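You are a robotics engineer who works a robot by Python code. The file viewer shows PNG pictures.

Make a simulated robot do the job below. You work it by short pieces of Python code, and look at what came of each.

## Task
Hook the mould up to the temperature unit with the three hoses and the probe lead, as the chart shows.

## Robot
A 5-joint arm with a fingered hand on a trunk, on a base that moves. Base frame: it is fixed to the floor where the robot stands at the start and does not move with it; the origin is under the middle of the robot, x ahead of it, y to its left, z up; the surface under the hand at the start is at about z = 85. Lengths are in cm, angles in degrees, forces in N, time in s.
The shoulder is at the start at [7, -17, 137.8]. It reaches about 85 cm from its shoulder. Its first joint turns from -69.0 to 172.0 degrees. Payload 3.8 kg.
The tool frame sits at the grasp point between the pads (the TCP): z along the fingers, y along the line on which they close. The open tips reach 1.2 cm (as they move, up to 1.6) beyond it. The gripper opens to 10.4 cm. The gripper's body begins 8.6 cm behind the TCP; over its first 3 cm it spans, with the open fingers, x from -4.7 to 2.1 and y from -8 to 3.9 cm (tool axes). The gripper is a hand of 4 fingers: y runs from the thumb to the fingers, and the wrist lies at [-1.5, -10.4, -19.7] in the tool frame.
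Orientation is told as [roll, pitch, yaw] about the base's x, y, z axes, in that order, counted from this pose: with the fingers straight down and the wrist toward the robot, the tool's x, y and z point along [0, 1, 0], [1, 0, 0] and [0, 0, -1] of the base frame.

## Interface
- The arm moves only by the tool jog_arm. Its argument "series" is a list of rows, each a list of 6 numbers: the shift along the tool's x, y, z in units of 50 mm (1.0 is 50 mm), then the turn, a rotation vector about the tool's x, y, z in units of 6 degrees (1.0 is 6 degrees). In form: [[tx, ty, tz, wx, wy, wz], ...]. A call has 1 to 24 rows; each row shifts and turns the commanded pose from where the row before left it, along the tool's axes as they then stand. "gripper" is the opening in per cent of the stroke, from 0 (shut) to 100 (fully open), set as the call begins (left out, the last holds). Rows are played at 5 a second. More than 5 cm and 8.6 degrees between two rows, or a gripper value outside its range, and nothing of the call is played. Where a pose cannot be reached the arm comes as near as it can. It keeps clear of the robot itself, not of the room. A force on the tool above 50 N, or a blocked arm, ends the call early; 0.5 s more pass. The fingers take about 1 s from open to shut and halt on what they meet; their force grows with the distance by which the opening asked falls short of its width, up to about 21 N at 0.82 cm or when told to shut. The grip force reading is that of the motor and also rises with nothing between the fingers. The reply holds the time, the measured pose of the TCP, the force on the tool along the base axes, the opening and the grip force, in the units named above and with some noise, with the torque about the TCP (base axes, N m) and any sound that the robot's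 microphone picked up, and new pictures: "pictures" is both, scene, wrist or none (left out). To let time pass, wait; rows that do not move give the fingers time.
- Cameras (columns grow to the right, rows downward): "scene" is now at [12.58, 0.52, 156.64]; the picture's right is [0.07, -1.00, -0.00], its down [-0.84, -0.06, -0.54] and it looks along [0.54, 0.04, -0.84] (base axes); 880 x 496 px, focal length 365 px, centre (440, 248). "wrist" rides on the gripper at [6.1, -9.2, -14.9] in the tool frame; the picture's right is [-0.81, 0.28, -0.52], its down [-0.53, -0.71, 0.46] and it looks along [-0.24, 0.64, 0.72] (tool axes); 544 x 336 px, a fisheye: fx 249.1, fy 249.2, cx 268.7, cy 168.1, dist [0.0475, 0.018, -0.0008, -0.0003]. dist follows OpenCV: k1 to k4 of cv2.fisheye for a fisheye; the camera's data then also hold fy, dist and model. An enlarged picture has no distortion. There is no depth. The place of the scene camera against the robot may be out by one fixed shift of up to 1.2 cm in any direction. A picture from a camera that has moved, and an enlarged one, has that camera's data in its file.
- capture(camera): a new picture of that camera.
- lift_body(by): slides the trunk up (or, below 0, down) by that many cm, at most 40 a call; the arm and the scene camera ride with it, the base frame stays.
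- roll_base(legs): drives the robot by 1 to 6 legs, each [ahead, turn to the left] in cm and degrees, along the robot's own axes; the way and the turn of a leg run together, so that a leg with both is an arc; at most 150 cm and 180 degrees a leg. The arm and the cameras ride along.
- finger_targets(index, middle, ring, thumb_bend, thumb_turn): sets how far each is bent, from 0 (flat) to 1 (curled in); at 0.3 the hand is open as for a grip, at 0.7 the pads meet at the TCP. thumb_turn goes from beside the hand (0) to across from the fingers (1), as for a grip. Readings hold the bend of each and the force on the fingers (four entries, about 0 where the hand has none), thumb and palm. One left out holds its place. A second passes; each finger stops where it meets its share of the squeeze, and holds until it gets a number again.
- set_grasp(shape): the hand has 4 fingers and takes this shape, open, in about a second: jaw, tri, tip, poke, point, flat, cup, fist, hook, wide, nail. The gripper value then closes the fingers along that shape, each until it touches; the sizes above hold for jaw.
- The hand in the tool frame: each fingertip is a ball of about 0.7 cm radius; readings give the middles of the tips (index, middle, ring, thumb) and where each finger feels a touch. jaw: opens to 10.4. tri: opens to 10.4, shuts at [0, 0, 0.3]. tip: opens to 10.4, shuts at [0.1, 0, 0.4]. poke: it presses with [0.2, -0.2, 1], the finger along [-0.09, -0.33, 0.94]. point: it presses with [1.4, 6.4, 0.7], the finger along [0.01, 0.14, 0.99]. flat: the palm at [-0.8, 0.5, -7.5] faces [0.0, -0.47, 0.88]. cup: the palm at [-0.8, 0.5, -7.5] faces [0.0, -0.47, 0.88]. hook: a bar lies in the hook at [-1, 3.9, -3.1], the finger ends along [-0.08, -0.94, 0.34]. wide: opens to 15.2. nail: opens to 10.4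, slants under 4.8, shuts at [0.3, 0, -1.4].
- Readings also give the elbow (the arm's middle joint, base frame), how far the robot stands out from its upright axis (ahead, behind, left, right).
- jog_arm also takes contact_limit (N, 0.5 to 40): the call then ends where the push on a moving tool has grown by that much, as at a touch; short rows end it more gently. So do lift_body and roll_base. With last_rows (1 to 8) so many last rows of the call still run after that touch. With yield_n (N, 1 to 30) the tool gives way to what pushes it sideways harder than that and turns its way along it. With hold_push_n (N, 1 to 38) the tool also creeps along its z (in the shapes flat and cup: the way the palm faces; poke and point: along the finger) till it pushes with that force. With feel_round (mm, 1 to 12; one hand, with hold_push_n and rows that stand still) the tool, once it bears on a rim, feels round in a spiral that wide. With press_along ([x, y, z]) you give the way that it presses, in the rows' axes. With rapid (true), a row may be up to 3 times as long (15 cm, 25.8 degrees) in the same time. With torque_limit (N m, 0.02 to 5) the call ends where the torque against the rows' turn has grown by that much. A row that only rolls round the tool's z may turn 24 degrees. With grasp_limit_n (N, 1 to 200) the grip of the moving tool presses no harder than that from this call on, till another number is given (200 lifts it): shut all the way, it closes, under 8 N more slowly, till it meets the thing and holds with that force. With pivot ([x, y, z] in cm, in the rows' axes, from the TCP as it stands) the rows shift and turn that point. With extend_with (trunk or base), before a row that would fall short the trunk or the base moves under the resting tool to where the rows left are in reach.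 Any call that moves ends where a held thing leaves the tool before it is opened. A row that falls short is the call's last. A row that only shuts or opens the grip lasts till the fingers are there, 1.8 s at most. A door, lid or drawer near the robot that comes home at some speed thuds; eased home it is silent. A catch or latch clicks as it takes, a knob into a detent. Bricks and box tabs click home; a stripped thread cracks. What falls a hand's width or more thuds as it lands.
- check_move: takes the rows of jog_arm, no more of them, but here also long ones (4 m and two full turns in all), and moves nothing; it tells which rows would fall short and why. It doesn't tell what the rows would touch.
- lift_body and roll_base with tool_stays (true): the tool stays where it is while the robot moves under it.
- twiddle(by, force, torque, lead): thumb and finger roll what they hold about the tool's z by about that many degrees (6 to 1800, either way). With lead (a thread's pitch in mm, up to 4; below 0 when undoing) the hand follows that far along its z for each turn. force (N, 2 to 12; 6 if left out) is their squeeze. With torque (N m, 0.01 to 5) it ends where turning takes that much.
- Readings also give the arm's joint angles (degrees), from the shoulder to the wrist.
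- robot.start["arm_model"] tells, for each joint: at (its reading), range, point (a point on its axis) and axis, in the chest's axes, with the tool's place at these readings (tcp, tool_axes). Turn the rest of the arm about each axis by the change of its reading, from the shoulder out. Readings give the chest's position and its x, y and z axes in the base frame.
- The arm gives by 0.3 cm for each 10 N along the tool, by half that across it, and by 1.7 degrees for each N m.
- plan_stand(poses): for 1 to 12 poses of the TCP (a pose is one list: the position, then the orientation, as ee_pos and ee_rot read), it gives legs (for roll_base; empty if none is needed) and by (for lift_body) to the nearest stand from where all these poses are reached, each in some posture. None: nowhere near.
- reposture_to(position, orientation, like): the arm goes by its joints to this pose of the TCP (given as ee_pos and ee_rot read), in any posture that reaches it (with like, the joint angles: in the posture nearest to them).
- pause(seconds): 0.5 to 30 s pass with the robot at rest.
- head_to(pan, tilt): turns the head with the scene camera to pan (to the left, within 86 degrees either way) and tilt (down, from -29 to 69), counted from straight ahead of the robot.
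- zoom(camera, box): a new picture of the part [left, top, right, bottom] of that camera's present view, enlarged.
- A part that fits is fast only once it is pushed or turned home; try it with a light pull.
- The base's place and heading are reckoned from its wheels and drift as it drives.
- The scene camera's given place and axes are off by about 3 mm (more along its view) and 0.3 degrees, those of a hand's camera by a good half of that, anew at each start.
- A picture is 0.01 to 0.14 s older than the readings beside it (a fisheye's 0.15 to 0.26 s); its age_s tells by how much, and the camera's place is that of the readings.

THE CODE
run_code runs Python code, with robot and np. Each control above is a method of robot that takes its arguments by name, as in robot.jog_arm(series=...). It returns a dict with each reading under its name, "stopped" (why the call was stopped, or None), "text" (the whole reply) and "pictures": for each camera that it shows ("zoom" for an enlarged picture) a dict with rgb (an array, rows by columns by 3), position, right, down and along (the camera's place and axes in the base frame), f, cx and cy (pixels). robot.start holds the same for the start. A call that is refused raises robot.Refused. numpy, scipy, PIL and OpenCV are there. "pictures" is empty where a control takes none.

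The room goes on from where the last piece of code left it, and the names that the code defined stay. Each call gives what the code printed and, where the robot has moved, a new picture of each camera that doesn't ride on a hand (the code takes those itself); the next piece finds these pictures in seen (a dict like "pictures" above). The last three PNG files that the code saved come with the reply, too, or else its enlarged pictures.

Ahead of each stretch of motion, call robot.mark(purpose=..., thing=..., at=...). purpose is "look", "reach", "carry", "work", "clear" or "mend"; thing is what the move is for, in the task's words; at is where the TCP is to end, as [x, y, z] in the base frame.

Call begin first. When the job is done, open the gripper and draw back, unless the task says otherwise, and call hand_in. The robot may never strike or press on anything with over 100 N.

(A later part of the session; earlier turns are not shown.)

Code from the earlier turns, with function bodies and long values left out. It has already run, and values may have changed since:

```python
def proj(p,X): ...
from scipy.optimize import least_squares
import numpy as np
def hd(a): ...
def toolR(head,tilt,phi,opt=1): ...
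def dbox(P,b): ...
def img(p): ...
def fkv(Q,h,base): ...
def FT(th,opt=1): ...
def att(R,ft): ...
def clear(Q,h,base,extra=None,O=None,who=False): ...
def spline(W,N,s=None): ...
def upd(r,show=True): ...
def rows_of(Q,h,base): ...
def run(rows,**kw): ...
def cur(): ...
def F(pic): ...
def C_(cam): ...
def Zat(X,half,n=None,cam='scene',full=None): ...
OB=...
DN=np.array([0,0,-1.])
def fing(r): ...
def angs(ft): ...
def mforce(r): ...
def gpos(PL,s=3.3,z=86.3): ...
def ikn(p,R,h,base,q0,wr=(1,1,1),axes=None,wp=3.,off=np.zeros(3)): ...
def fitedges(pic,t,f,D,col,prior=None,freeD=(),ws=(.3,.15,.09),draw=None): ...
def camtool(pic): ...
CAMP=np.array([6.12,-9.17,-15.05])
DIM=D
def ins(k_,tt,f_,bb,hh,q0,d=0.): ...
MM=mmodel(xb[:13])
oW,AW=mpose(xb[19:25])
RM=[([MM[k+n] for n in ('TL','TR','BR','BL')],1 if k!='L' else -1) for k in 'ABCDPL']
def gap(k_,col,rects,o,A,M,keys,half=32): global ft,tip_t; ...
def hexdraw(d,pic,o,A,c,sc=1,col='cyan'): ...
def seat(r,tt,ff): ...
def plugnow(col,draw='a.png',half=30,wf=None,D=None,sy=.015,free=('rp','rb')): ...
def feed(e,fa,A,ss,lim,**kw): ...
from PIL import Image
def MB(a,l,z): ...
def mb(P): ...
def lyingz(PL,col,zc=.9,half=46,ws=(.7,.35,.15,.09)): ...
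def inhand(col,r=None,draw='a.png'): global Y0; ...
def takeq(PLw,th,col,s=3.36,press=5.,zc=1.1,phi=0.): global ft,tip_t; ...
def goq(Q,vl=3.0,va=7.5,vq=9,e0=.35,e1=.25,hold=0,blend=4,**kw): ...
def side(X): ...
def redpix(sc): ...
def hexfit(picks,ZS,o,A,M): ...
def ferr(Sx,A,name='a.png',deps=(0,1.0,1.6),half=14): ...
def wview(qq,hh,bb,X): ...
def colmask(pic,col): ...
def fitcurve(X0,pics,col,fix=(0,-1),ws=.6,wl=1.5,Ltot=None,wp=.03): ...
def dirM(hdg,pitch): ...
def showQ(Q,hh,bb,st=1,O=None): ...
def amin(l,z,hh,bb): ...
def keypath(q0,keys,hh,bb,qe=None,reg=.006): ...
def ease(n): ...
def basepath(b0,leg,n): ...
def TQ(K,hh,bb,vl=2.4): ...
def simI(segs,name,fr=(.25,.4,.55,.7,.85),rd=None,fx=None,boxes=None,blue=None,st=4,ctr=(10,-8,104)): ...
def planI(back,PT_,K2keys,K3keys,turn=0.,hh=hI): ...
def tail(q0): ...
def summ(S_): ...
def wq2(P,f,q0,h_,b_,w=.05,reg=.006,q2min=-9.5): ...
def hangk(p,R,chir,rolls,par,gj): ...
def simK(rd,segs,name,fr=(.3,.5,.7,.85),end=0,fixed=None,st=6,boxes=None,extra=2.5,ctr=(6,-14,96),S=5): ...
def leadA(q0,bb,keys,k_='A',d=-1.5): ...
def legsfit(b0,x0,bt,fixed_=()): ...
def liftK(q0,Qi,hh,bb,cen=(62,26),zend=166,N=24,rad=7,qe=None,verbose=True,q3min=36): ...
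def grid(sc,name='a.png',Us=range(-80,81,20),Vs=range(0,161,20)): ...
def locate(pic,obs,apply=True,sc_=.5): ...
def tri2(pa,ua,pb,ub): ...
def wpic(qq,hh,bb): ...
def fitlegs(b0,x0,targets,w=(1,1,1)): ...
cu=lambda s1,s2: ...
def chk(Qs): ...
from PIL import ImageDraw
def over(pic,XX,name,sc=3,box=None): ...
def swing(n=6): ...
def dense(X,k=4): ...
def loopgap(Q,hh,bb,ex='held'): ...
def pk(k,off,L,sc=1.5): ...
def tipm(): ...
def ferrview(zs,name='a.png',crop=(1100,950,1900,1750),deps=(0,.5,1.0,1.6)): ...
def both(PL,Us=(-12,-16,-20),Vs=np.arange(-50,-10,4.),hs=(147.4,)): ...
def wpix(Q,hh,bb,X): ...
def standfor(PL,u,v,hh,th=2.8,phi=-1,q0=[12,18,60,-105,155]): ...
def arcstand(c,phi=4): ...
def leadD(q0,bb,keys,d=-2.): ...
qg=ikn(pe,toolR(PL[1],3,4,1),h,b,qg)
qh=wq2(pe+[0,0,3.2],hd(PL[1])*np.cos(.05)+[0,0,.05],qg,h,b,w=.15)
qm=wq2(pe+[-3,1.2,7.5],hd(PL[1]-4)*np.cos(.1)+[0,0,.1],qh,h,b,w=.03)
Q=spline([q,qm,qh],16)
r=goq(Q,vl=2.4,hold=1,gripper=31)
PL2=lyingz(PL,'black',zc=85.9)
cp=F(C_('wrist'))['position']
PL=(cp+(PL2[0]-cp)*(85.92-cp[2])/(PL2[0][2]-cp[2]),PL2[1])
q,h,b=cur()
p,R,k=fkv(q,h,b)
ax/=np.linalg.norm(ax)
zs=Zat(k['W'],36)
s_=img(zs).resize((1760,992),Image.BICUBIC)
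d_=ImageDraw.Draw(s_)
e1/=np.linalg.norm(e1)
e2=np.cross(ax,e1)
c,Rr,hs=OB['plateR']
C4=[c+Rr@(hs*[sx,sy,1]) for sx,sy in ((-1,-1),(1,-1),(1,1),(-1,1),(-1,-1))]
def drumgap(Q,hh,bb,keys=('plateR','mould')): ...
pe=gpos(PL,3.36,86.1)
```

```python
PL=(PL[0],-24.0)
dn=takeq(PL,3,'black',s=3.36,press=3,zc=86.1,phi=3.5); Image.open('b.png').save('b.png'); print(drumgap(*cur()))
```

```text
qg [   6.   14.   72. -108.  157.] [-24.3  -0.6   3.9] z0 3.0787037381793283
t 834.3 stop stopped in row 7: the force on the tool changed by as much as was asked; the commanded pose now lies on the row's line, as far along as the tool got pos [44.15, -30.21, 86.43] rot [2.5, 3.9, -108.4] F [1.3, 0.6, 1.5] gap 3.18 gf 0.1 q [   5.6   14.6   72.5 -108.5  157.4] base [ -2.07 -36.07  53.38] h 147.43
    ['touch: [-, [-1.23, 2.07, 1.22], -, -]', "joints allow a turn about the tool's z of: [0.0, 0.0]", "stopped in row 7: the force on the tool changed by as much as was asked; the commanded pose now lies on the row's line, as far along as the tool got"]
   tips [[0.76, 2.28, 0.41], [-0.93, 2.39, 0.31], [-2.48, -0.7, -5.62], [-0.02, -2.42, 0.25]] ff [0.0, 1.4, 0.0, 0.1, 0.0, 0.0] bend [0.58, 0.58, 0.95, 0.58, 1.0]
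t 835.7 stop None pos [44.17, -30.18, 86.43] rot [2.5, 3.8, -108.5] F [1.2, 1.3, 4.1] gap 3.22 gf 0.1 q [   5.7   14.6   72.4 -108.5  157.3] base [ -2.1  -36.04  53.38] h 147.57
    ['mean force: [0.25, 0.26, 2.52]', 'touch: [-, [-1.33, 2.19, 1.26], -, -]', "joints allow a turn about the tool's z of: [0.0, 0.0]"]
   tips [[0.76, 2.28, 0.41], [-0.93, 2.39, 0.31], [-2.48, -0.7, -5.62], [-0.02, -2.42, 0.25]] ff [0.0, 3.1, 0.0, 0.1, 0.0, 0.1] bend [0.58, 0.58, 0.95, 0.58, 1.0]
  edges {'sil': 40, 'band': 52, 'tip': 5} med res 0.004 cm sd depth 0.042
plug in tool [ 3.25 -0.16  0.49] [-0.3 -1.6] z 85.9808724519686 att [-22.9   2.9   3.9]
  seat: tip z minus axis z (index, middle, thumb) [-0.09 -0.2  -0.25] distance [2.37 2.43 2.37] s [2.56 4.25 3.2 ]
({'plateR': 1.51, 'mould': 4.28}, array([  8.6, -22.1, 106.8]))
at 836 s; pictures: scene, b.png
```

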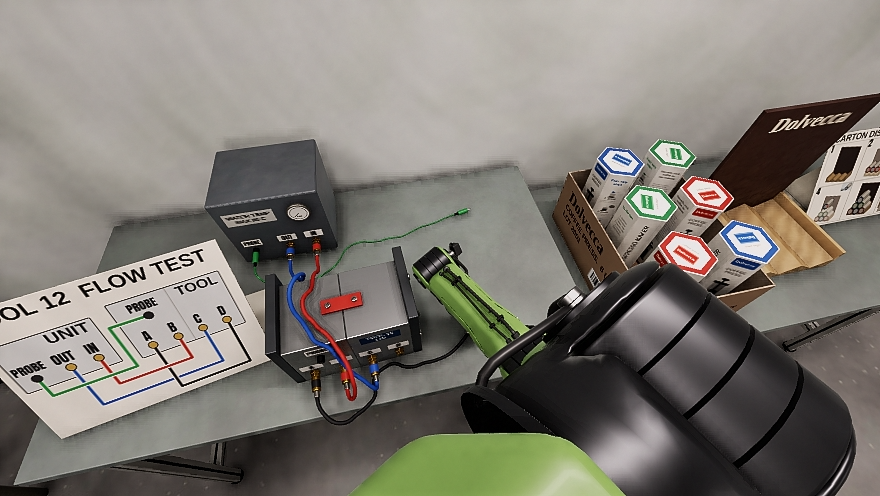

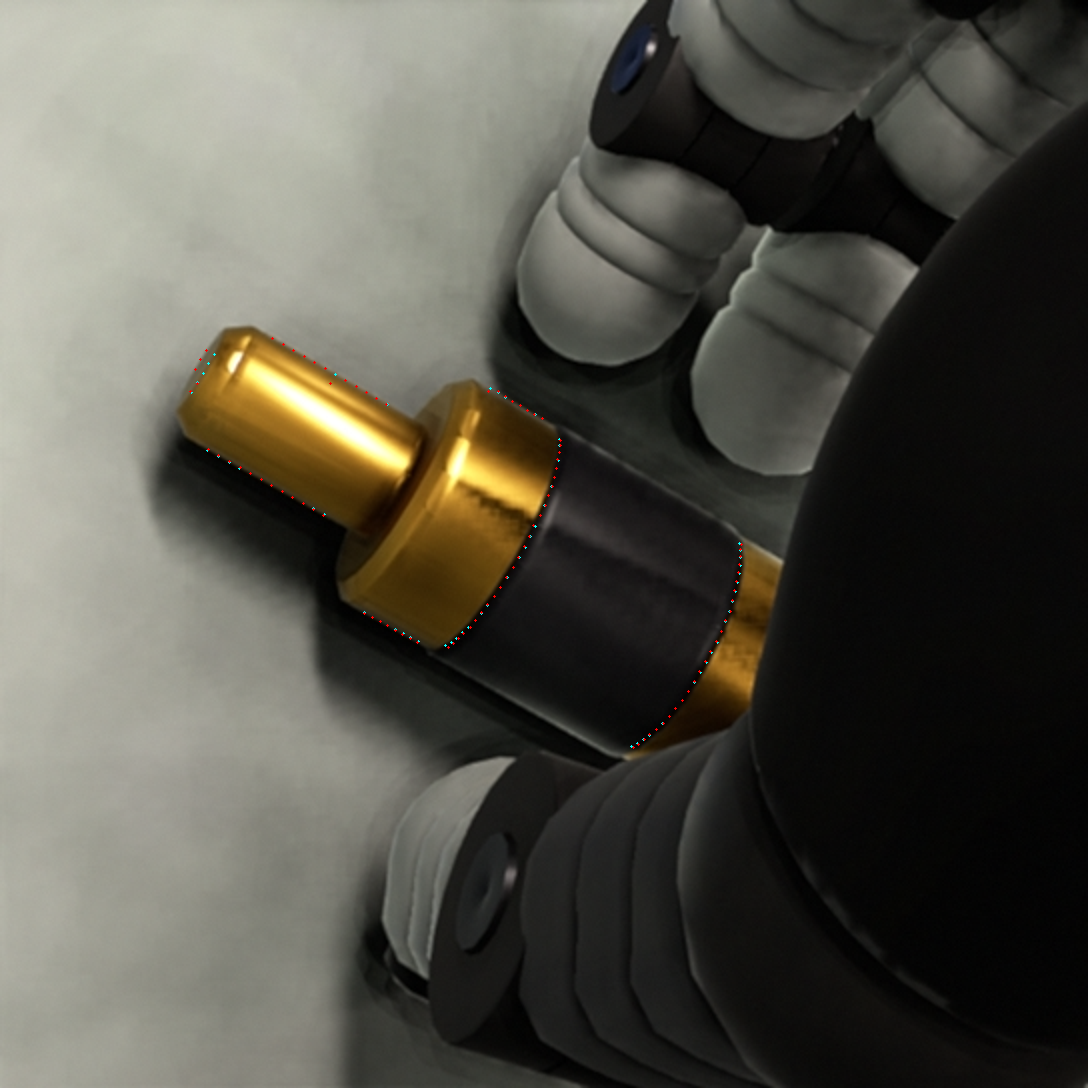

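```python
q,h,b=cur(); p,R,_=fkv(q,h,b); TP=np.array([[.76,2.28,.41+.93],[-.93,2.39,.31+.95],[0,-2.42,.25+.9]]); print((p+TP@R.T)[:,2])
def tilt(phi,yaw,dz):
    def g(x):
        pp,RR,_=fkv(x,h,b); a=att(RR,np.array([1.,0,0])); return np.r_[3*(pp-p-[0,0,dz]),a[0]-yaw,a[2]-phi]
    x=least_squares(g,q).x; pp,RR,_=fkv(x,h,b); return x,att(RR,np.array([1.,0,0])),(pp+TP@RR.T)[:,2]
a0=att(R,np.array([1.,0,0])); print(a0)
for phi,dy in ((1,0),(0,0),(-1,0),(0,-1),(0,-2)):
    x,a,zz=tilt(phi,a0[0]+dy,-.2); print(phi,dy,x.round(1),a,zz,drumgap(x,h,b))
```

```text
[85.05 85.05 85.52]
[-24.5   2.5   3.8]
1 0 [   5.7   14.6   72.3 -108.4  157.3] [-24.5   2.5   3.8] [84.97 84.97 85.45] ({'plateR': 1.46, 'mould': 4.23}, array([  8.6, -22.1, 106.7]))
0 0 [   5.7   14.6   72.3 -108.4  157.3] [-24.5   2.5   3.8] [84.97 84.97 85.45] ({'plateR': 1.46, 'mould': 4.23}, array([  8.6, -22.1, 106.7]))
-1 0 [   5.7   14.6   72.3 -108.4  157.3] [-24.5   2.5   3.8] [84.97 84.97 85.45] ({'plateR': 1.46, 'mould': 4.23}, array([  8.6, -22.1, 106.7]))
0 -1 [   5.7   14.6   72.3 -108.4  157.3] [-24.5   2.5   3.8] [84.97 84.97 85.45] ({'plateR': 1.46, 'mould': 4.23}, array([  8.6, -22.1, 106.7]))
0 -2 [   5.7   14.6   72.3 -108.4  157.3] [-24.5   2.5   3.8] [84.97 84.97 85.45] ({'plateR': 1.46, 'mould': 4.23}, array([  8.6, -22.1, 106.7]))
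at 836 s; pictures: none, as the robot has not moved
```

```python
def attr(R):
    f=R[:,0]; l_=np.cross([0,0,1],f); l_/=np.linalg.norm(l_); up=np.cross(f,l_)
    return np.degrees([np.arctan2(f[1],f[0]),np.arcsin(f[2]),np.arctan2(R[:,2]@l_,-R[:,2]@up)])
print(attr(R))
def tilt(phi,yaw,dz):
    def g(x):
        pp,RR,_=fkv(x,h,b); a=attr(RR); return np.r_[3*(pp-p-[0,0,dz]),a[0]-yaw,a[2]-phi]
    x=least_squares(g,q).x; pp,RR,_=fkv(x,h,b); return x,attr(RR),(pp+TP@RR.T)[:,2]
for phi,dy in ((1,0),(0,0),(-1,0),(0,-1),(0,-2)):
    x,a,zz=tilt(phi,a0[0]+dy,-.2); print(phi,dy,x.round(1),a,zz,drumgap(x,h,b))
```

```text
[-24.53   2.51   3.85]
1 0 [   8.5   14.5   67.6 -109.7  155.5] [-24.5    0.27   1.  ] [84.93 85.   85.2 ] ({'plateR': 1.1, 'mould': 3.83}, array([  9.9, -22. , 106.2]))
0 0 [   9.4   14.5   65.9 -110.2  154.9] [-24.5   -0.55   0.  ] [84.96 85.05 85.15] ({'plateR': 1.0, 'mould': 3.72}, array([ 10.4, -21.9, 106. ]))
-1 0 [  10.4   14.4   64.2 -110.6  154.2] [-24.5   -1.41  -1.  ] [84.99 85.11 85.11] ({'plateR': 0.91, 'mould': 3.61}, array([ 10.8, -21.9, 105.9]))
0 -1 [   9.4   14.4   65.9 -110.2  156.2] [-25.5    0.13  -0.  ] [84.97 85.04 85.15] ({'plateR': 0.94, 'mould': 3.66}, array([ 10.3, -21.9, 106. ]))
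0 -2 [   9.5   14.3   65.9 -110.2  157.4] [-26.5   0.8  -0. ] [84.98 85.03 85.15] ({'plateR': 0.88, 'mould': 3.61}, array([ 10.3, -21.8, 106. ]))
at 836 s; pictures: none, as the robot has not moved
```

```python
p=p-.08*hd(PL[1]); x,a,zz=tilt(0,a0[0]-.7,-.13)
r=run(rows_of(spline([q,(q+x)/2,x],4),h,b),contact_limit=5)
q,h,b=cur(); p,R,_=fkv(q,h,b); dn=[float(v) for v in R.T@DN]
r=upd(robot.jog_arm(series=[[0]*6]*3,hold_push_n=3,press_along=dn)); fing(r)
wf=C_('wrist'); z=Zat(PL[0]-2.6*hd(PL[1]),50,None,'wrist',wf); p,R=camtool(z); dc=p-fkv(*cur())[0]
t_,f_,_=fitedges(z,PL[0]+dc,hd(PL[1]),DIM,'black',prior=lambda t,f:[f[2]/.006],draw='b.png'); tip_t,ft=R.T@(t_-p),R.T@f_; print('plug in tool',tip_t,angs(ft),'z',t_[2],'att',attr(R)); seat(r,tip_t,ft); print(drumgap(*cur())); Image.open('b.png').save('b.png')
```

```text
t 836.7 stop None pos [44.06, -29.96, 86.16] rot [-0.3, 0.3, -109.0] F [-0.9, 0.8, 2.4] gap 3.28 gf 0.1 q [   9.2   14.3   66.4 -110.3  155.6] base [ -2.08 -36.03  53.37] h 147.57
    ['touch: [-, [-1.2, 2.4, 1.26], -, [0.34, -2.79, 1.19]]', "joints allow a turn about the tool's z of: [0.0, 0.0]"]
t 837.5 stop None pos [44.04, -29.95, 86.15] rot [-0.3, 0.3, -109.0] F [-0.6, -1.1, 3.3] gap 3.27 gf 0.1 q [   9.2   14.3   66.4 -110.2  155.6] base [ -2.12 -36.06  53.37] h 147.57
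    ['mean force: [-0.34, -0.09, 2.61]', 'touch: [-, [-1.12, 2.3, 1.19], -, [0.43, -2.79, 1.17]]', "joints allow a turn about the tool's z of: [0.0, 0.0]"]
   tips [[0.76, 2.28, 0.41], [-0.77, 2.4, 0.37], [-2.48, -0.7, -5.62], [-0.02, -2.42, 0.25]] ff [0.0, 1.6, 0.0, 0.0, 1.3, 0.1] bend [0.58, 0.57, 0.95, 0.58, 1.0]
  edges {'sil': 40, 'band': 52, 'tip': 5} med res 0.005 cm sd depth 0.043
plug in tool [ 3.35 -0.12  0.28] [-1.8 -1.9] z 85.92962815323592 att [-24.92  -0.2    0.35]
  seat: tip z minus axis z (index, middle, thumb) [ 0.05 -0.04 -0.13] distance [2.32 2.38 2.41] s [2.67 4.2  3.28]
({'plateR': 0.92, 'mould': 3.65}, array([ 10.2, -21.8, 106.1]))
at 838 s; pictures: scene, b.png
```

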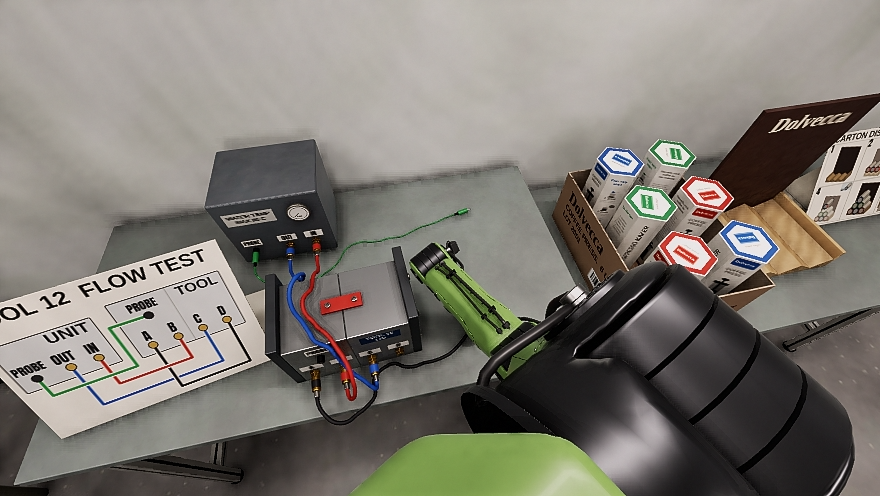

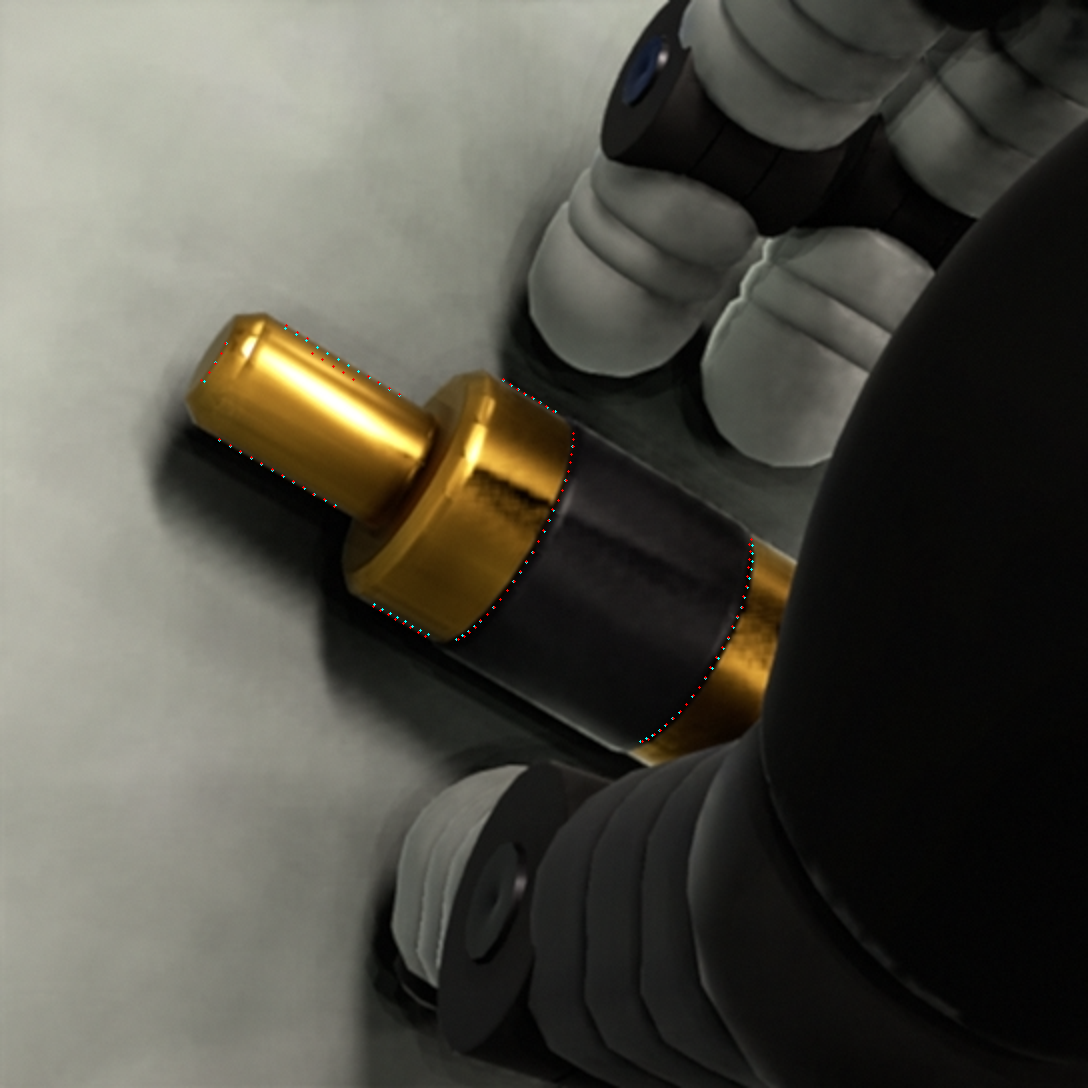

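```python
r=upd(robot.jog_arm(series=[[0]*6]*7,gripper=0,grasp_limit_n=200,hold_push_n=3,press_along=dn)); fing(r)
tt,ff=inhand('black',r); seat(r,tt,ff); Image.open('a.png').save('a.png')
```

```text
t 839.3 stop None pos [44.16, -29.92, 86.16] rot [-0.3, 0.4, -109.0] F [0.7, -0.6, 1.9] gap 1.11 gf 21.7 q [   9.3   14.3   66.3 -110.1  155.6] base [ -2.09 -36.06  53.37] h 147.57
    ['mean force: [0.01, -0.02, 2.96]', 'touch: [[0.75, 0.93, 0.53], [-0.9, 0.89, 0.48], -, [-0.03, -0.86, 0.3]]', "joints allow a turn about the tool's z of: [0.0, 0.0]"]
   tips [[0.74, 1.35, 0.41], [-0.91, 1.33, 0.36], [-2.5, -0.61, -6.2], [0.01, -1.33, 0.34]] ff [12.2, 10.0, 0.0, 0.1, 21.3, 0.0] bend [0.65, 0.66, 0.99, 0.66, 1.0]
  edges {'sil': 40, 'band': 36, 'tip': 5} med res 0.002 cm sd depth 0.027
  in hand [3.39 0.04 0.16] [-2.  -0.2] was [ 3.35 -0.12  0.28] [-1.8 -1.9] {'rp': 0.444, 'rb': 0.887}
   pinch [0.09 0.05 0.27]
  seat: tip z minus axis z (index, middle, thumb) [0.16 0.05 0.06] distance [1.31 1.27 1.39] s [2.66 4.31 3.38]
at 839 s; pictures: scene, a.png
```

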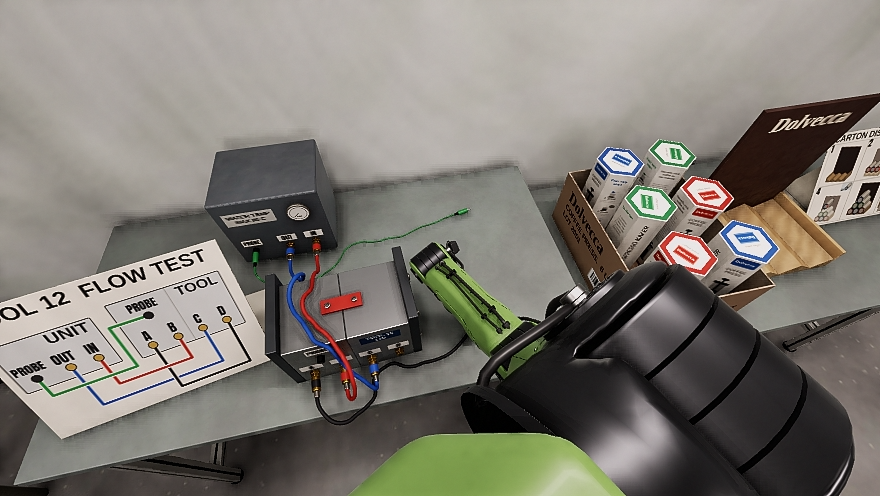

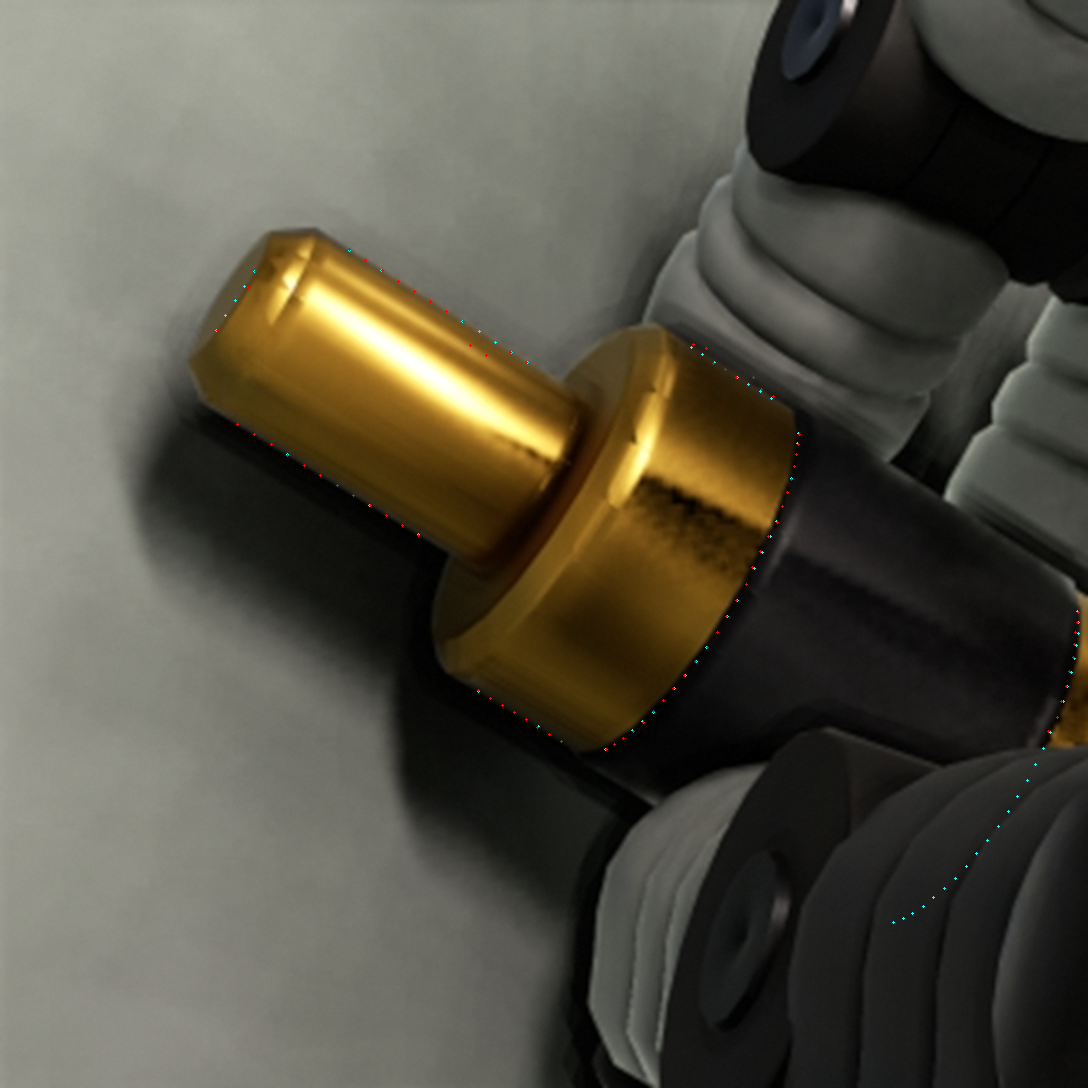

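```python
tipn=np.array([3.39,.04,.2]); ftn=FT(-1.5); tip_t,ft=tipn.copy(),ftn.copy()
q,h,b=cur()
keysD=[((3.0,-29.6,87.8),-46,4,.15),((-.8,-28,89.8),-36,5,.1),((-5.5,-22.5,90.6),-20,3,.1),((-7.6,-16,90.2),-6,1,.12)]
KD=leadD(q,b,keysD,d=-3.6); QD=spline(KD,30); showQ(QD[::3],h,b); showQ(KD[-1:],h,b); print([drumgap(x,h,b)[0]['plateR'] for x in QD[::2]])
for x in loopgap(QD[::3],h,b): print(x)
print(chk(spline(KD,25)))
qi=ins('D',tipn,ftn,b,h,KD[-1],d=1.)[0]; print(qi,{k:v for k,v in clear(qi,h,b,None,who=True).items() if v[0]<3},loopgap(qi,h,b),drumgap(qi,h,b))
```

```text
[   9   14   66 -110  156] [  3.6 -29.8  86.3] hdgM -48 pitch 1 phi 0 {'table': 0.0, 'plateR': 0.7}
[   5   15   75 -109  157] [  3.6 -29.8  86.9] hdgM -47 pitch 4 phi 5 {'table': 0.5, 'plateR': 1.6}
[   0   15   83 -108  157] [  2.9 -29.6  87.8] hdgM -45 pitch 6 phi 8 {'table': 1.3}
[  -5   15   91 -108  155] [  1.4 -29.1  88.8] hdgM -42 pitch 6 phi 11 {'table': 2.3}
[ -10   14   99 -108  152] [ -0.6 -28.2  89.7] hdgM -37 pitch 5 phi 14 {}
[ -14   13  105 -105  147] [ -2.5 -26.6  90.2] hdgM -31 pitch 4 phi 18 {}
[ -19   11  110 -101  142] [ -4.3 -24.4  90.5] hdgM -25 pitch 4 phi 23 {}
[-22   8 113 -97 134] [ -6.  -21.6  90.6] hdgM -18 pitch 3 phi 28 {}
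[-23   4 114 -93 126] [ -7.3 -18.3  90.5] hdgM -10 pitch 2 phi 32 {}
[-21   1 112 -92 118] [ -7.5 -14.8  90. ] hdgM -4 pitch 1 phi 36 {}
[-18  -2 109 -91 113] [ -7.1 -12.2  89.7] hdgM 0 pitch 0 phi 38 {}
[0.93, 1.47, 2.12, 2.71, 3.37, 4.04, 4.81, 6.05, 7.59, 9.12, 10.3, 10.95, 11.19, 10.52, 9.28]
[(18.1, 0), (17.8, 0), (17.6, 0), (17.5, 0), (17.5, 0), (17.7, 0), (17.8, 2), (15.5, 10), (12.7, 10), (9.5, 10)]
[(19.1, 0), (18.7, 0), (18.4, 0), (18.3, 0), (18.3, 0), (17.5, 10), (15.3, 10), (12.9, 10), (9.8, 18), (6.3, 18)]
[(17.8, 2), (18.0, 3), (18.3, 3), (18.7, 3), (18.0, 10), (16.9, 10), (15.3, 10), (13.0, 18), (10.2, 18), (7.2, 18)]
every row is in reach
[-10.7    0.45 103.06 -93.89 113.73] {'mould': (1.4, (9,)), 'plateR': (1.7, (2,))} [[(7.8, 10)], [(4.1, 18)], [(3.3, 18)]] ({'plateR': 6.08, 'mould': 8.37}, array([ -3.5, -15.3, 111.9]))
at 839 s; pictures: scene
```

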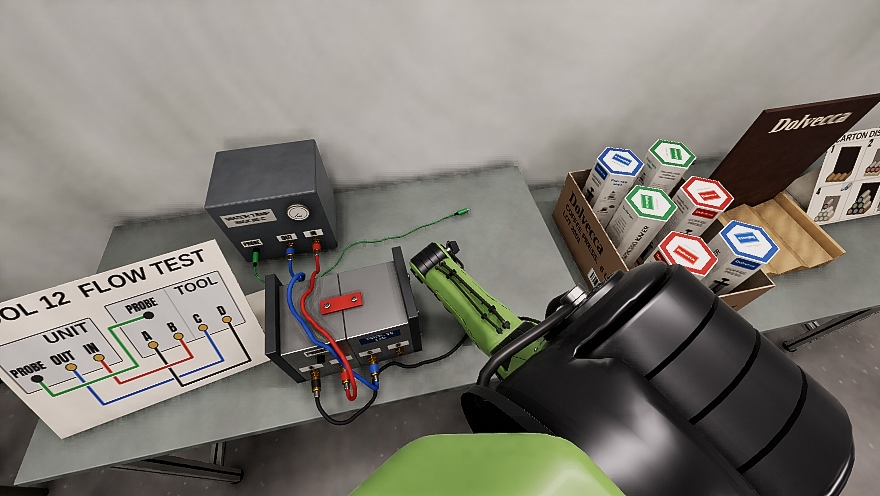

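```python
robot.mark(purpose='carry',thing='black hose',at=[float(x) for x in fkv(KD[-1],h,b)[0]])
r=goq(QD,vl=1.9,va=6,hold=2); fing(r)
e,fa,tt,ff=gap('D','black',RM,oW,AW,MM,['C','D'],half=34)
Image.open('w.png').resize((1088,672),Image.LANCZOS).save('w.png'); Image.open('a.png').save('a.png')
```

```text
t 843.0 stop None pos [26.16, -19.76, 89.51] rot [-1.8, 38.1, -61.7] F [-0.5, 0.5, -0.3] gap 1.1 gf 21.1 q [-18.3  -1.7 108.5 -91.1 113.5] base [ -2.07 -36.06  53.38] h 147.57
    ['mean force: [0.22, -0.84, -0.31]', 'touch: [[0.79, 0.91, 0.44], [-0.84, 0.92, 0.37], -, [-0.06, -0.91, 0.35]]', "joints allow a turn about the tool's z of: [0.0, 0.0]"]
   tips [[0.87, 1.32, 0.46], [-0.91, 1.33, 0.36], [-2.51, -0.53, -6.49], [0.01, -1.33, 0.34]] ff [10.4, 10.1, 0.0, 0.0, 19.9, 0.0] bend [0.65, 0.66, 1.0, 0.66, 1.0]
  face: n 64 med 0.002 offset [ 0.06 -0.03  0.07  0.08  0.09  0.1 ] sd [0.   0.   0.03]
  edges {'sil': 40, 'band': 34, 'tip': 5} med res 0.002 cm sd depth 0.037
  in hand [3.33 0.11 0.22] [-1.3  1. ] was [3.39 0.04 0.2 ] [-1.5  0. ] {'rp': 0.436, 'rb': 0.887}
tip-socket along/left/up [-3.65 -0.16 -0.37] plug yaw/pitch [-0.98 -0.87]
at 843 s; pictures: scene, w.png, a.png
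```

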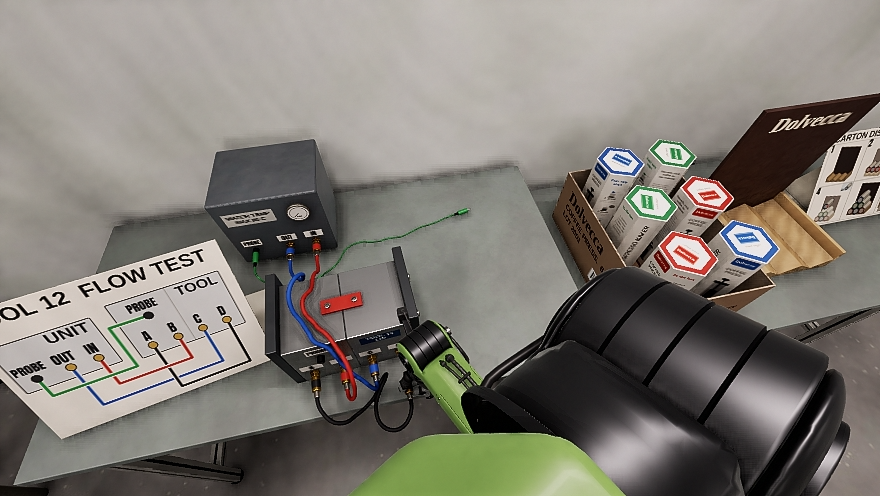

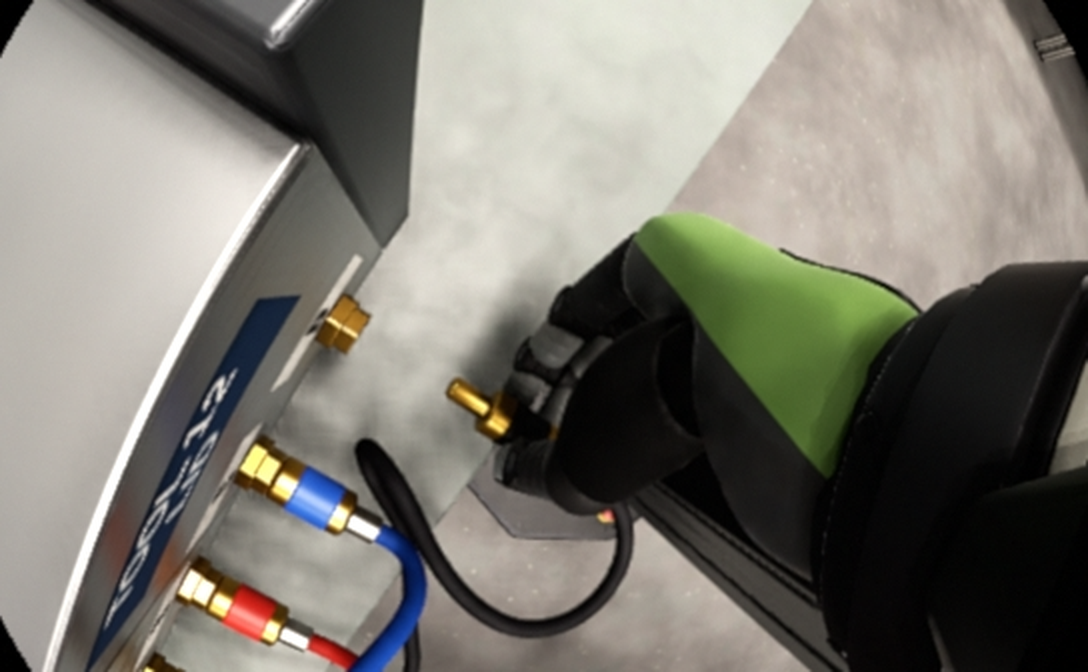

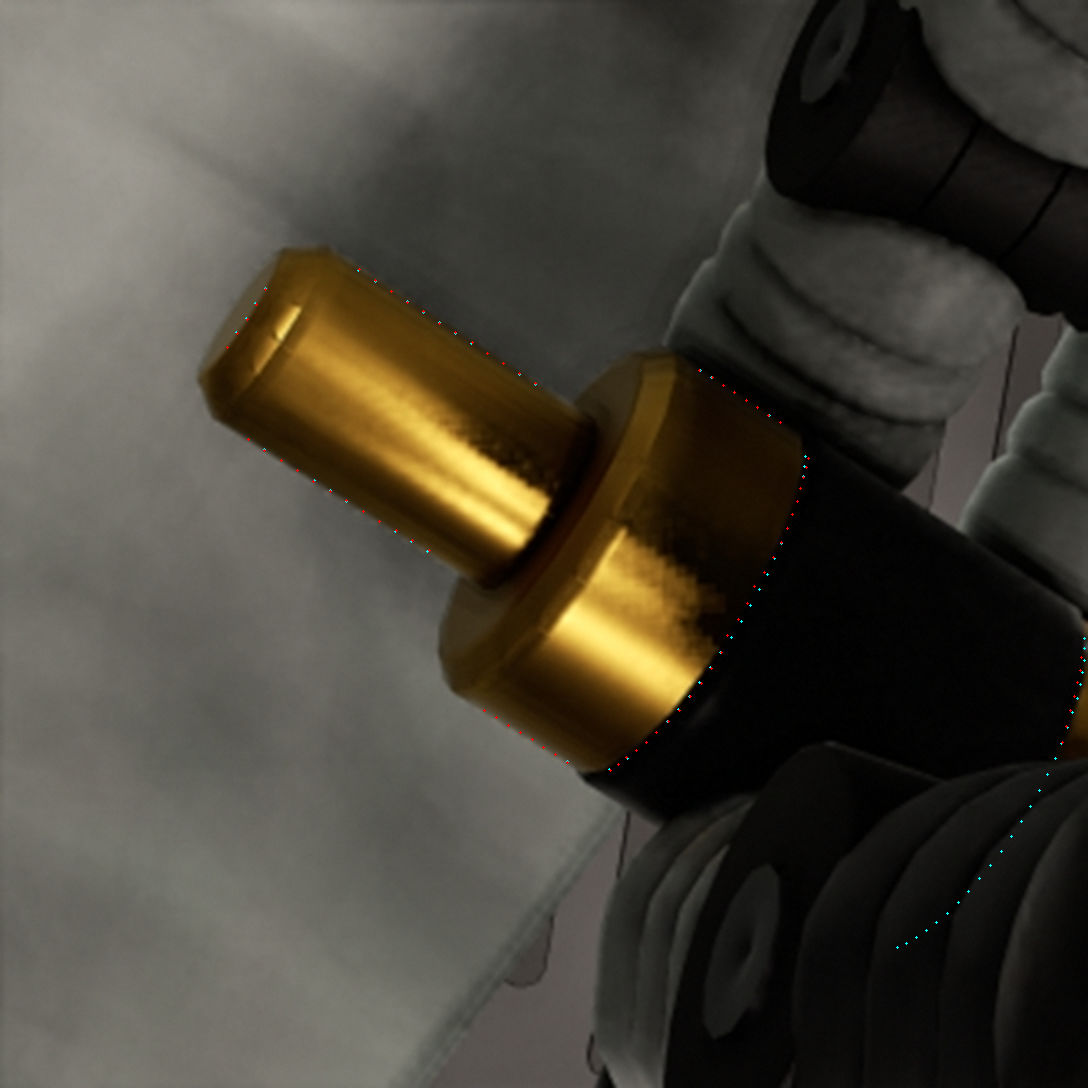

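```python
tip_t,ft=tt.copy(),ff.copy(); oD_=oW+AW@[.06,-.03,.07]; A_=AW.copy(); Sx=oD_+A_@MM['D']
r=feed(e-[0,.03,.05],fa,A_,[.5,1.1,1.6,1.9,1.95,1.95],lim=5); fing(r)
wf=C_('wrist'); ZS={k:Zat(oD_+A_@(MM[k]+[.3,0,0]),16,None,'wrist',wf) for k in 'DCB'}
im=Image.new('RGB',(3*660,660))
for i,k in enumerate('DCB'):
    s_=img(ZS[k]).resize((660,660),Image.BICUBIC); d_=ImageDraw.Draw(s_); hexdraw(d_,ZS[k],oD_,A_,MM[k],660/544); im.paste(s_,(660*i,0))
tt,ff=inhand('black',r,draw=None); zs=Zat(Sx-2.5*A_[:,0],16,None); img(zs).resize((1320,744),Image.BICUBIC).save('b.png'); im.save('c.png')
```

```text
t 844.4 stop None pos [27.78, -18.66, 90.01] rot [-0.6, 37.7, -59.9] F [0.2, -0.4, -0.6] gap 1.09 gf 20.8 q [-15.6  -0.9 107.5 -92.  112.7] base [ -2.08 -36.07  53.38] h 147.57
    ['touch: [[0.79, 0.9, 0.38], [-0.87, 0.89, 0.42], -, [-0.09, -0.88, 0.34]]', "joints allow a turn about the tool's z of: [0.0, 0.0]"]
moved [1.97 0.28 0.55] F [ 0.03 -0.45 -0.6 ] [9.9, 10.8, 0.0, 0.1, 20.3, 0.0]
   tips [[0.87, 1.32, 0.46], [-0.91, 1.33, 0.36], [-2.56, -0.44, -6.54], [-0.09, -1.5, 0.28]] ff [9.9, 10.8, 0.0, 0.1, 20.3, 0.0] bend [0.65, 0.66, 1.0, 0.66, 1.0]
  edges {'sil': 40, 'band': 35, 'tip': 5} med res 0.004 cm sd depth 0.035
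  in hand [ 3.35 -0.13  0.05] [-1.9 -1.5] was [3.33 0.11 0.22] [-1.3  1. ] {'rp': 0.431, 'rb': 0.876}
   pinch [ 0.05 -0.04  0.16]
at 844 s; pictures: scene, b.png, c.png
```

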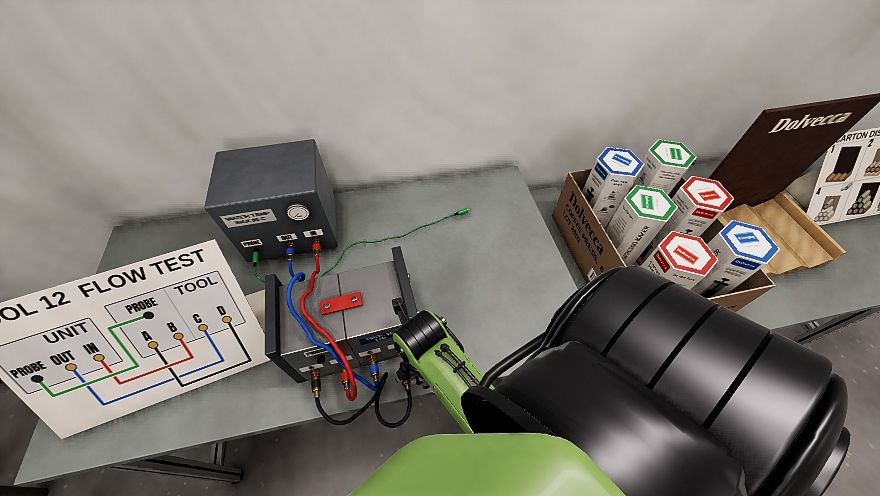

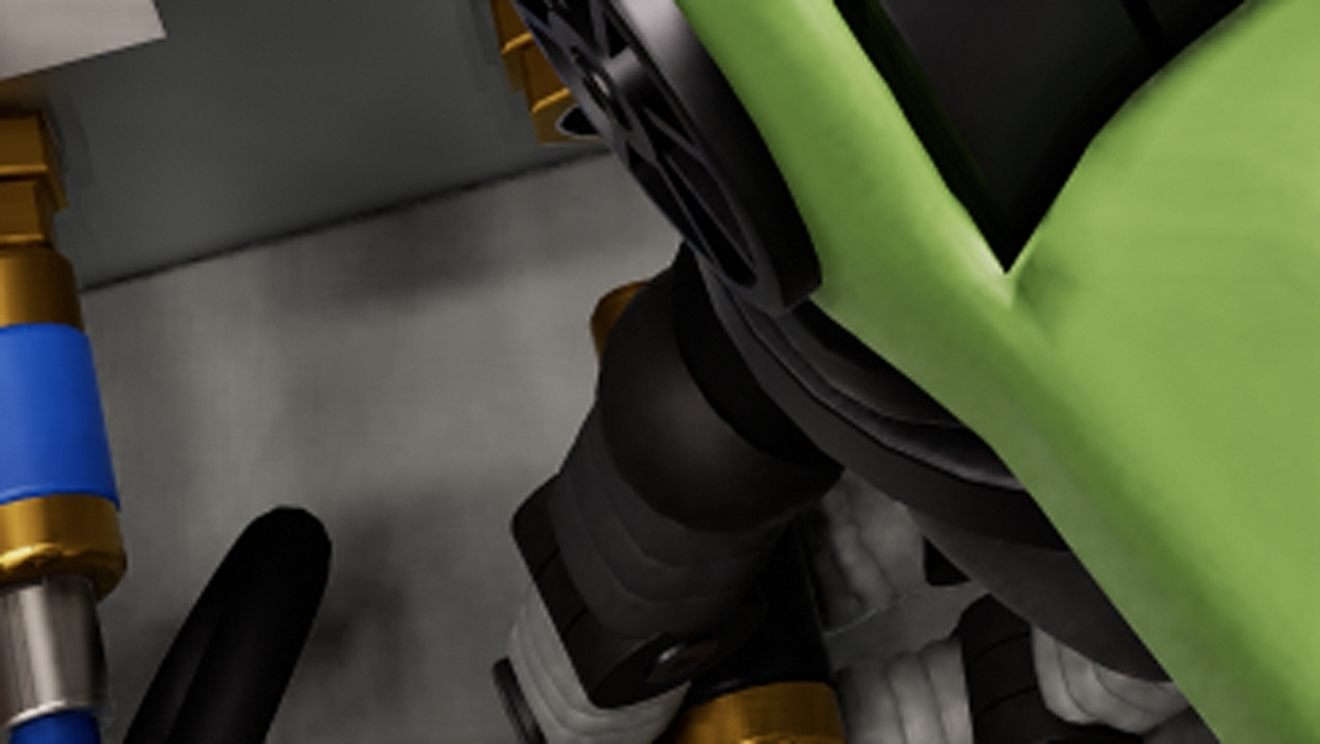

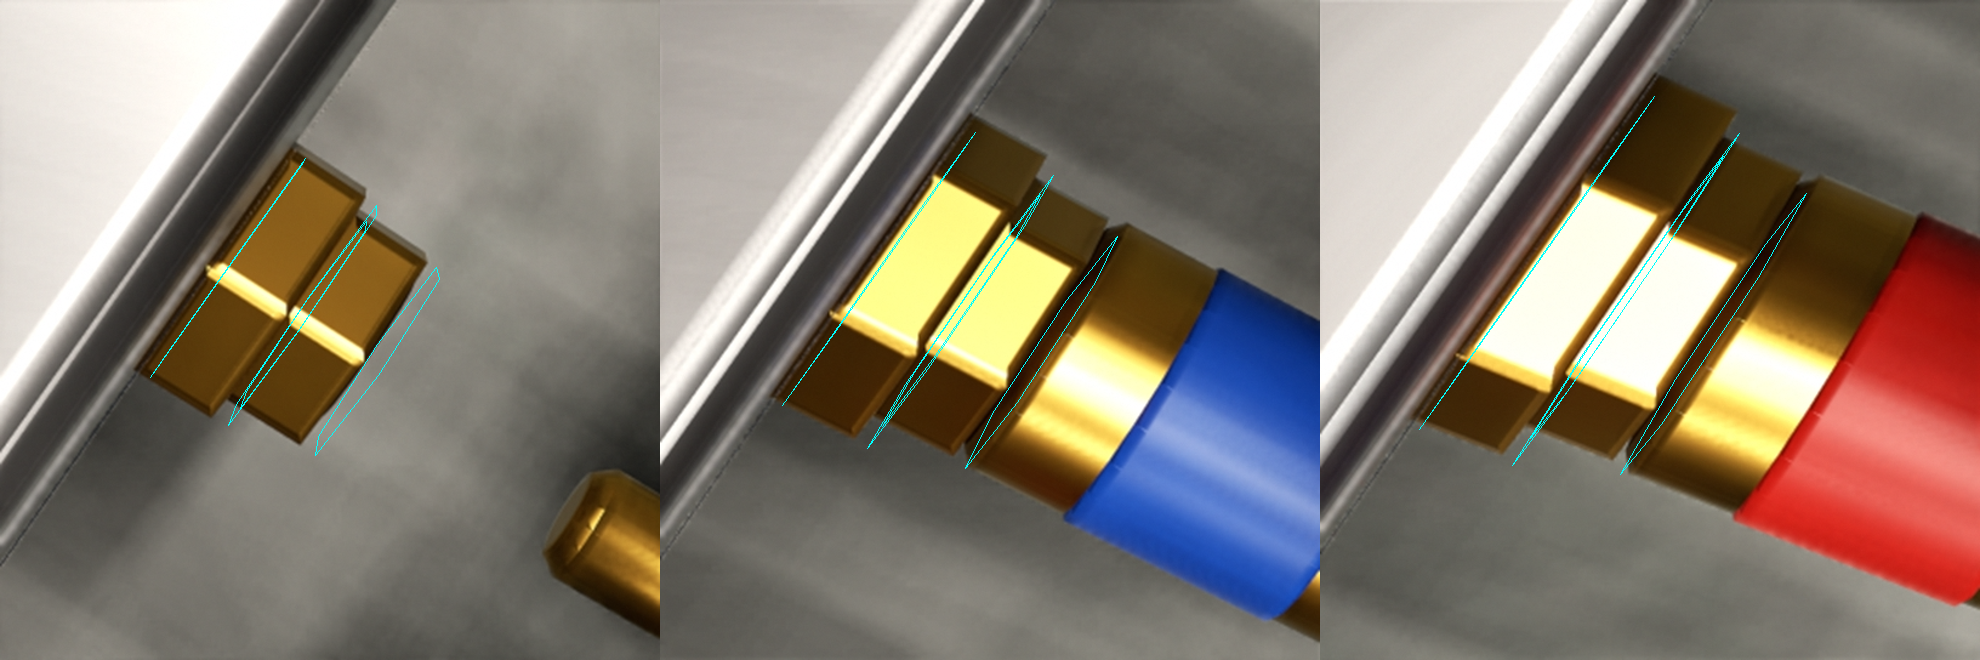

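```python
sc=660/544
picks=pk('D',0,[(.6,1,0,287,315),(.6,1,60,210,416),(.6,1,-60,363,195),(0,0,0,365,360),(0,0,60,300,445),(0,0,-60,424,267)],sc)+pk('C',660,[(.6,1,-120,1047,155),(.6,1,-60,1007,210),(.6,1,0,917,352),(.6,1,60,853,437),(0,0,-120,1109,219),(0,0,-60,1078,266),(0,0,0,1006,385),(0,0,60,953,455)],sc)+pk('B',1320,[(.6,1,-120,1736,111),(.6,1,-60,1665,216),(.6,1,0,1553,387),(.6,1,60,1502,452),(0,0,-120,1802,173),(0,0,-60,1744,262),(0,0,0,1657,403),(0,0,60,1614,460)],sc)
o2,A2_=hexfit(picks,ZS,oD_,A_,MM); Sx=o2+A2_@MM['D']; p1,R1=camtool(ZS['D'])
for k_ in (1,1.0125):
    t2=CAMP+(tt-CAMP)*k_; e=A2_.T@(p1+R1@t2-Sx); fa=A2_.T@(R1@ff); print(t2,e,np.degrees([np.arctan2(fa[1],fa[0]),np.arcsin(fa[2])]))
for i in range(2): plugnow('black',draw=None)
```

```text
hexfit [ 0.1  -0.01 -0.1   0.17  1.03  0.86] res 0.07 sd [0.   0.01 0.01]
[ 3.35 -0.13  0.05] [-1.81  0.17  0.46] [1.69 2.04]
[ 3.31 -0.02  0.24] [-1.85  0.2   0.24] [1.69 2.04]
  edges {'sil': 40, 'band': 35, 'tip': 5} med res 0.005 cm sd depth 0.038
  in hand [ 3.35 -0.14  0.03] [-2.2 -1.7] was [3.33 0.11 0.22] [-1.3  1. ] {'rp': 0.432, 'rb': 0.875}
  edges {'sil': 40, 'band': 36, 'tip': 5} med res 0.004 cm sd depth 0.030
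  in hand [ 3.36 -0.16 -0.01] [-2.9 -2.2] was [3.33 0.11 0.22] [-1.3  1. ] {'rp': 0.429, 'rb': 0.874}
at 844 s; pictures: 1676_zoom.png, 1678_zoom.png
```

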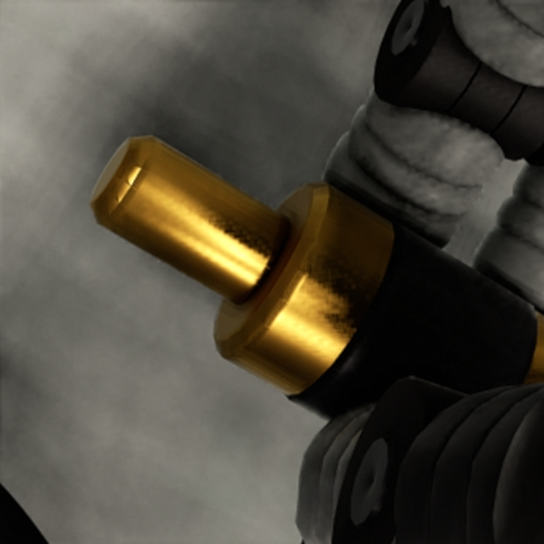

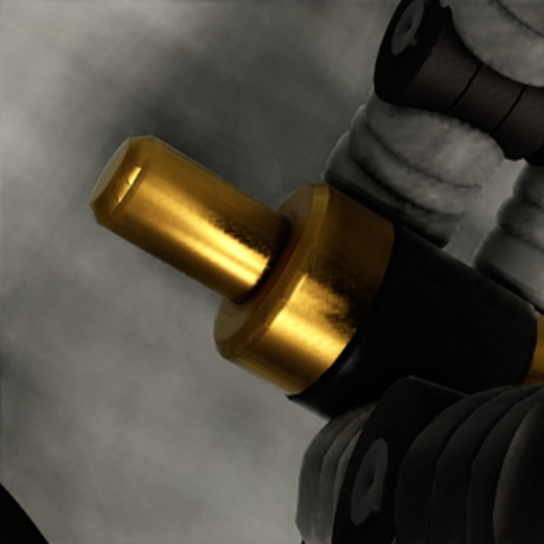

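```python
A_=A2_; tip_t=np.array([3.32,.01,.25]); e=A_.T@(p1+R1@tip_t-Sx); fa=np.array([1,.02,.015]); fa/=np.linalg.norm(fa); ft=R1.T@(A_@fa); print(e,angs(ft))
robot.mark(purpose='work',thing='black hose',at=[float(x) for x in fkv(*cur())[0]+2.8*A_[:,0]])
r=feed(e,fa,A_,[.3,.7,1.1,1.45,1.75,2.0,2.25,2.5,2.7,2.7],lim=5); fing(r)
r=upd(robot.pause(seconds=1.),show=False); print('tip',tipm(),'F',A_.T@mforce(r),'T',A_.T@np.array(r['torque']))
wf=C_('wrist'); z=Zat(Sx-1.5*A_[:,0],48,None,'wrist',wf); img(z).resize((816,816),Image.BICUBIC).save('w.png'); z2=Zat(Sx-3*A_[:,0],22,None); ferrview([z2])
```

```text
[-1.84  0.19  0.21] [-1.3 -0.4]
t 847.0 stop stopped in row 10: the force on the tool changed by as much as was asked; the commanded pose now lies on the row's line, as far along as the tool got pos [29.93, -17.6, 89.77] rot [-1.9, 36.0, -61.7] F [-0.1, -1.5, -0.8] gap 1.09 gf 20.9 q [-11.1   0.4 103.8 -94.5 114.1] base [ -2.09 -36.08  53.38] h 147.57
    ['touch: [[0.83, 0.92, 0.44], [-1.02, 0.85, 0.37], -, [-0.07, -0.91, 0.32]]', "joints allow a turn about the tool's z of: [0.0, 0.0]", "stopped in row 10: the force on the tool changed by as much as was asked; the commanded pose now lies on the row's line, as far along as the tool got"]
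moved [ 2.36 -0.3  -0.2 ] F [-0.68 -1.34 -0.8 ] [9.8, 11.2, 0.0, 0.0, 20.3, 0.0]
   tips [[0.87, 1.32, 0.46], [-0.91, 1.33, 0.36], [-2.56, -0.44, -6.54], [-0.09, -1.5, 0.28]] ff [9.8, 11.2, 0.0, 0.0, 20.3, 0.0] bend [0.66, 0.65, 1.0, 0.66, 1.0]
tip [0.58 0.1  0.  ] F [-1.23 -0.63 -0.37] T [ 0.01 -0.03  0.06]
at 848 s; pictures: scene, w.png, a.png
```

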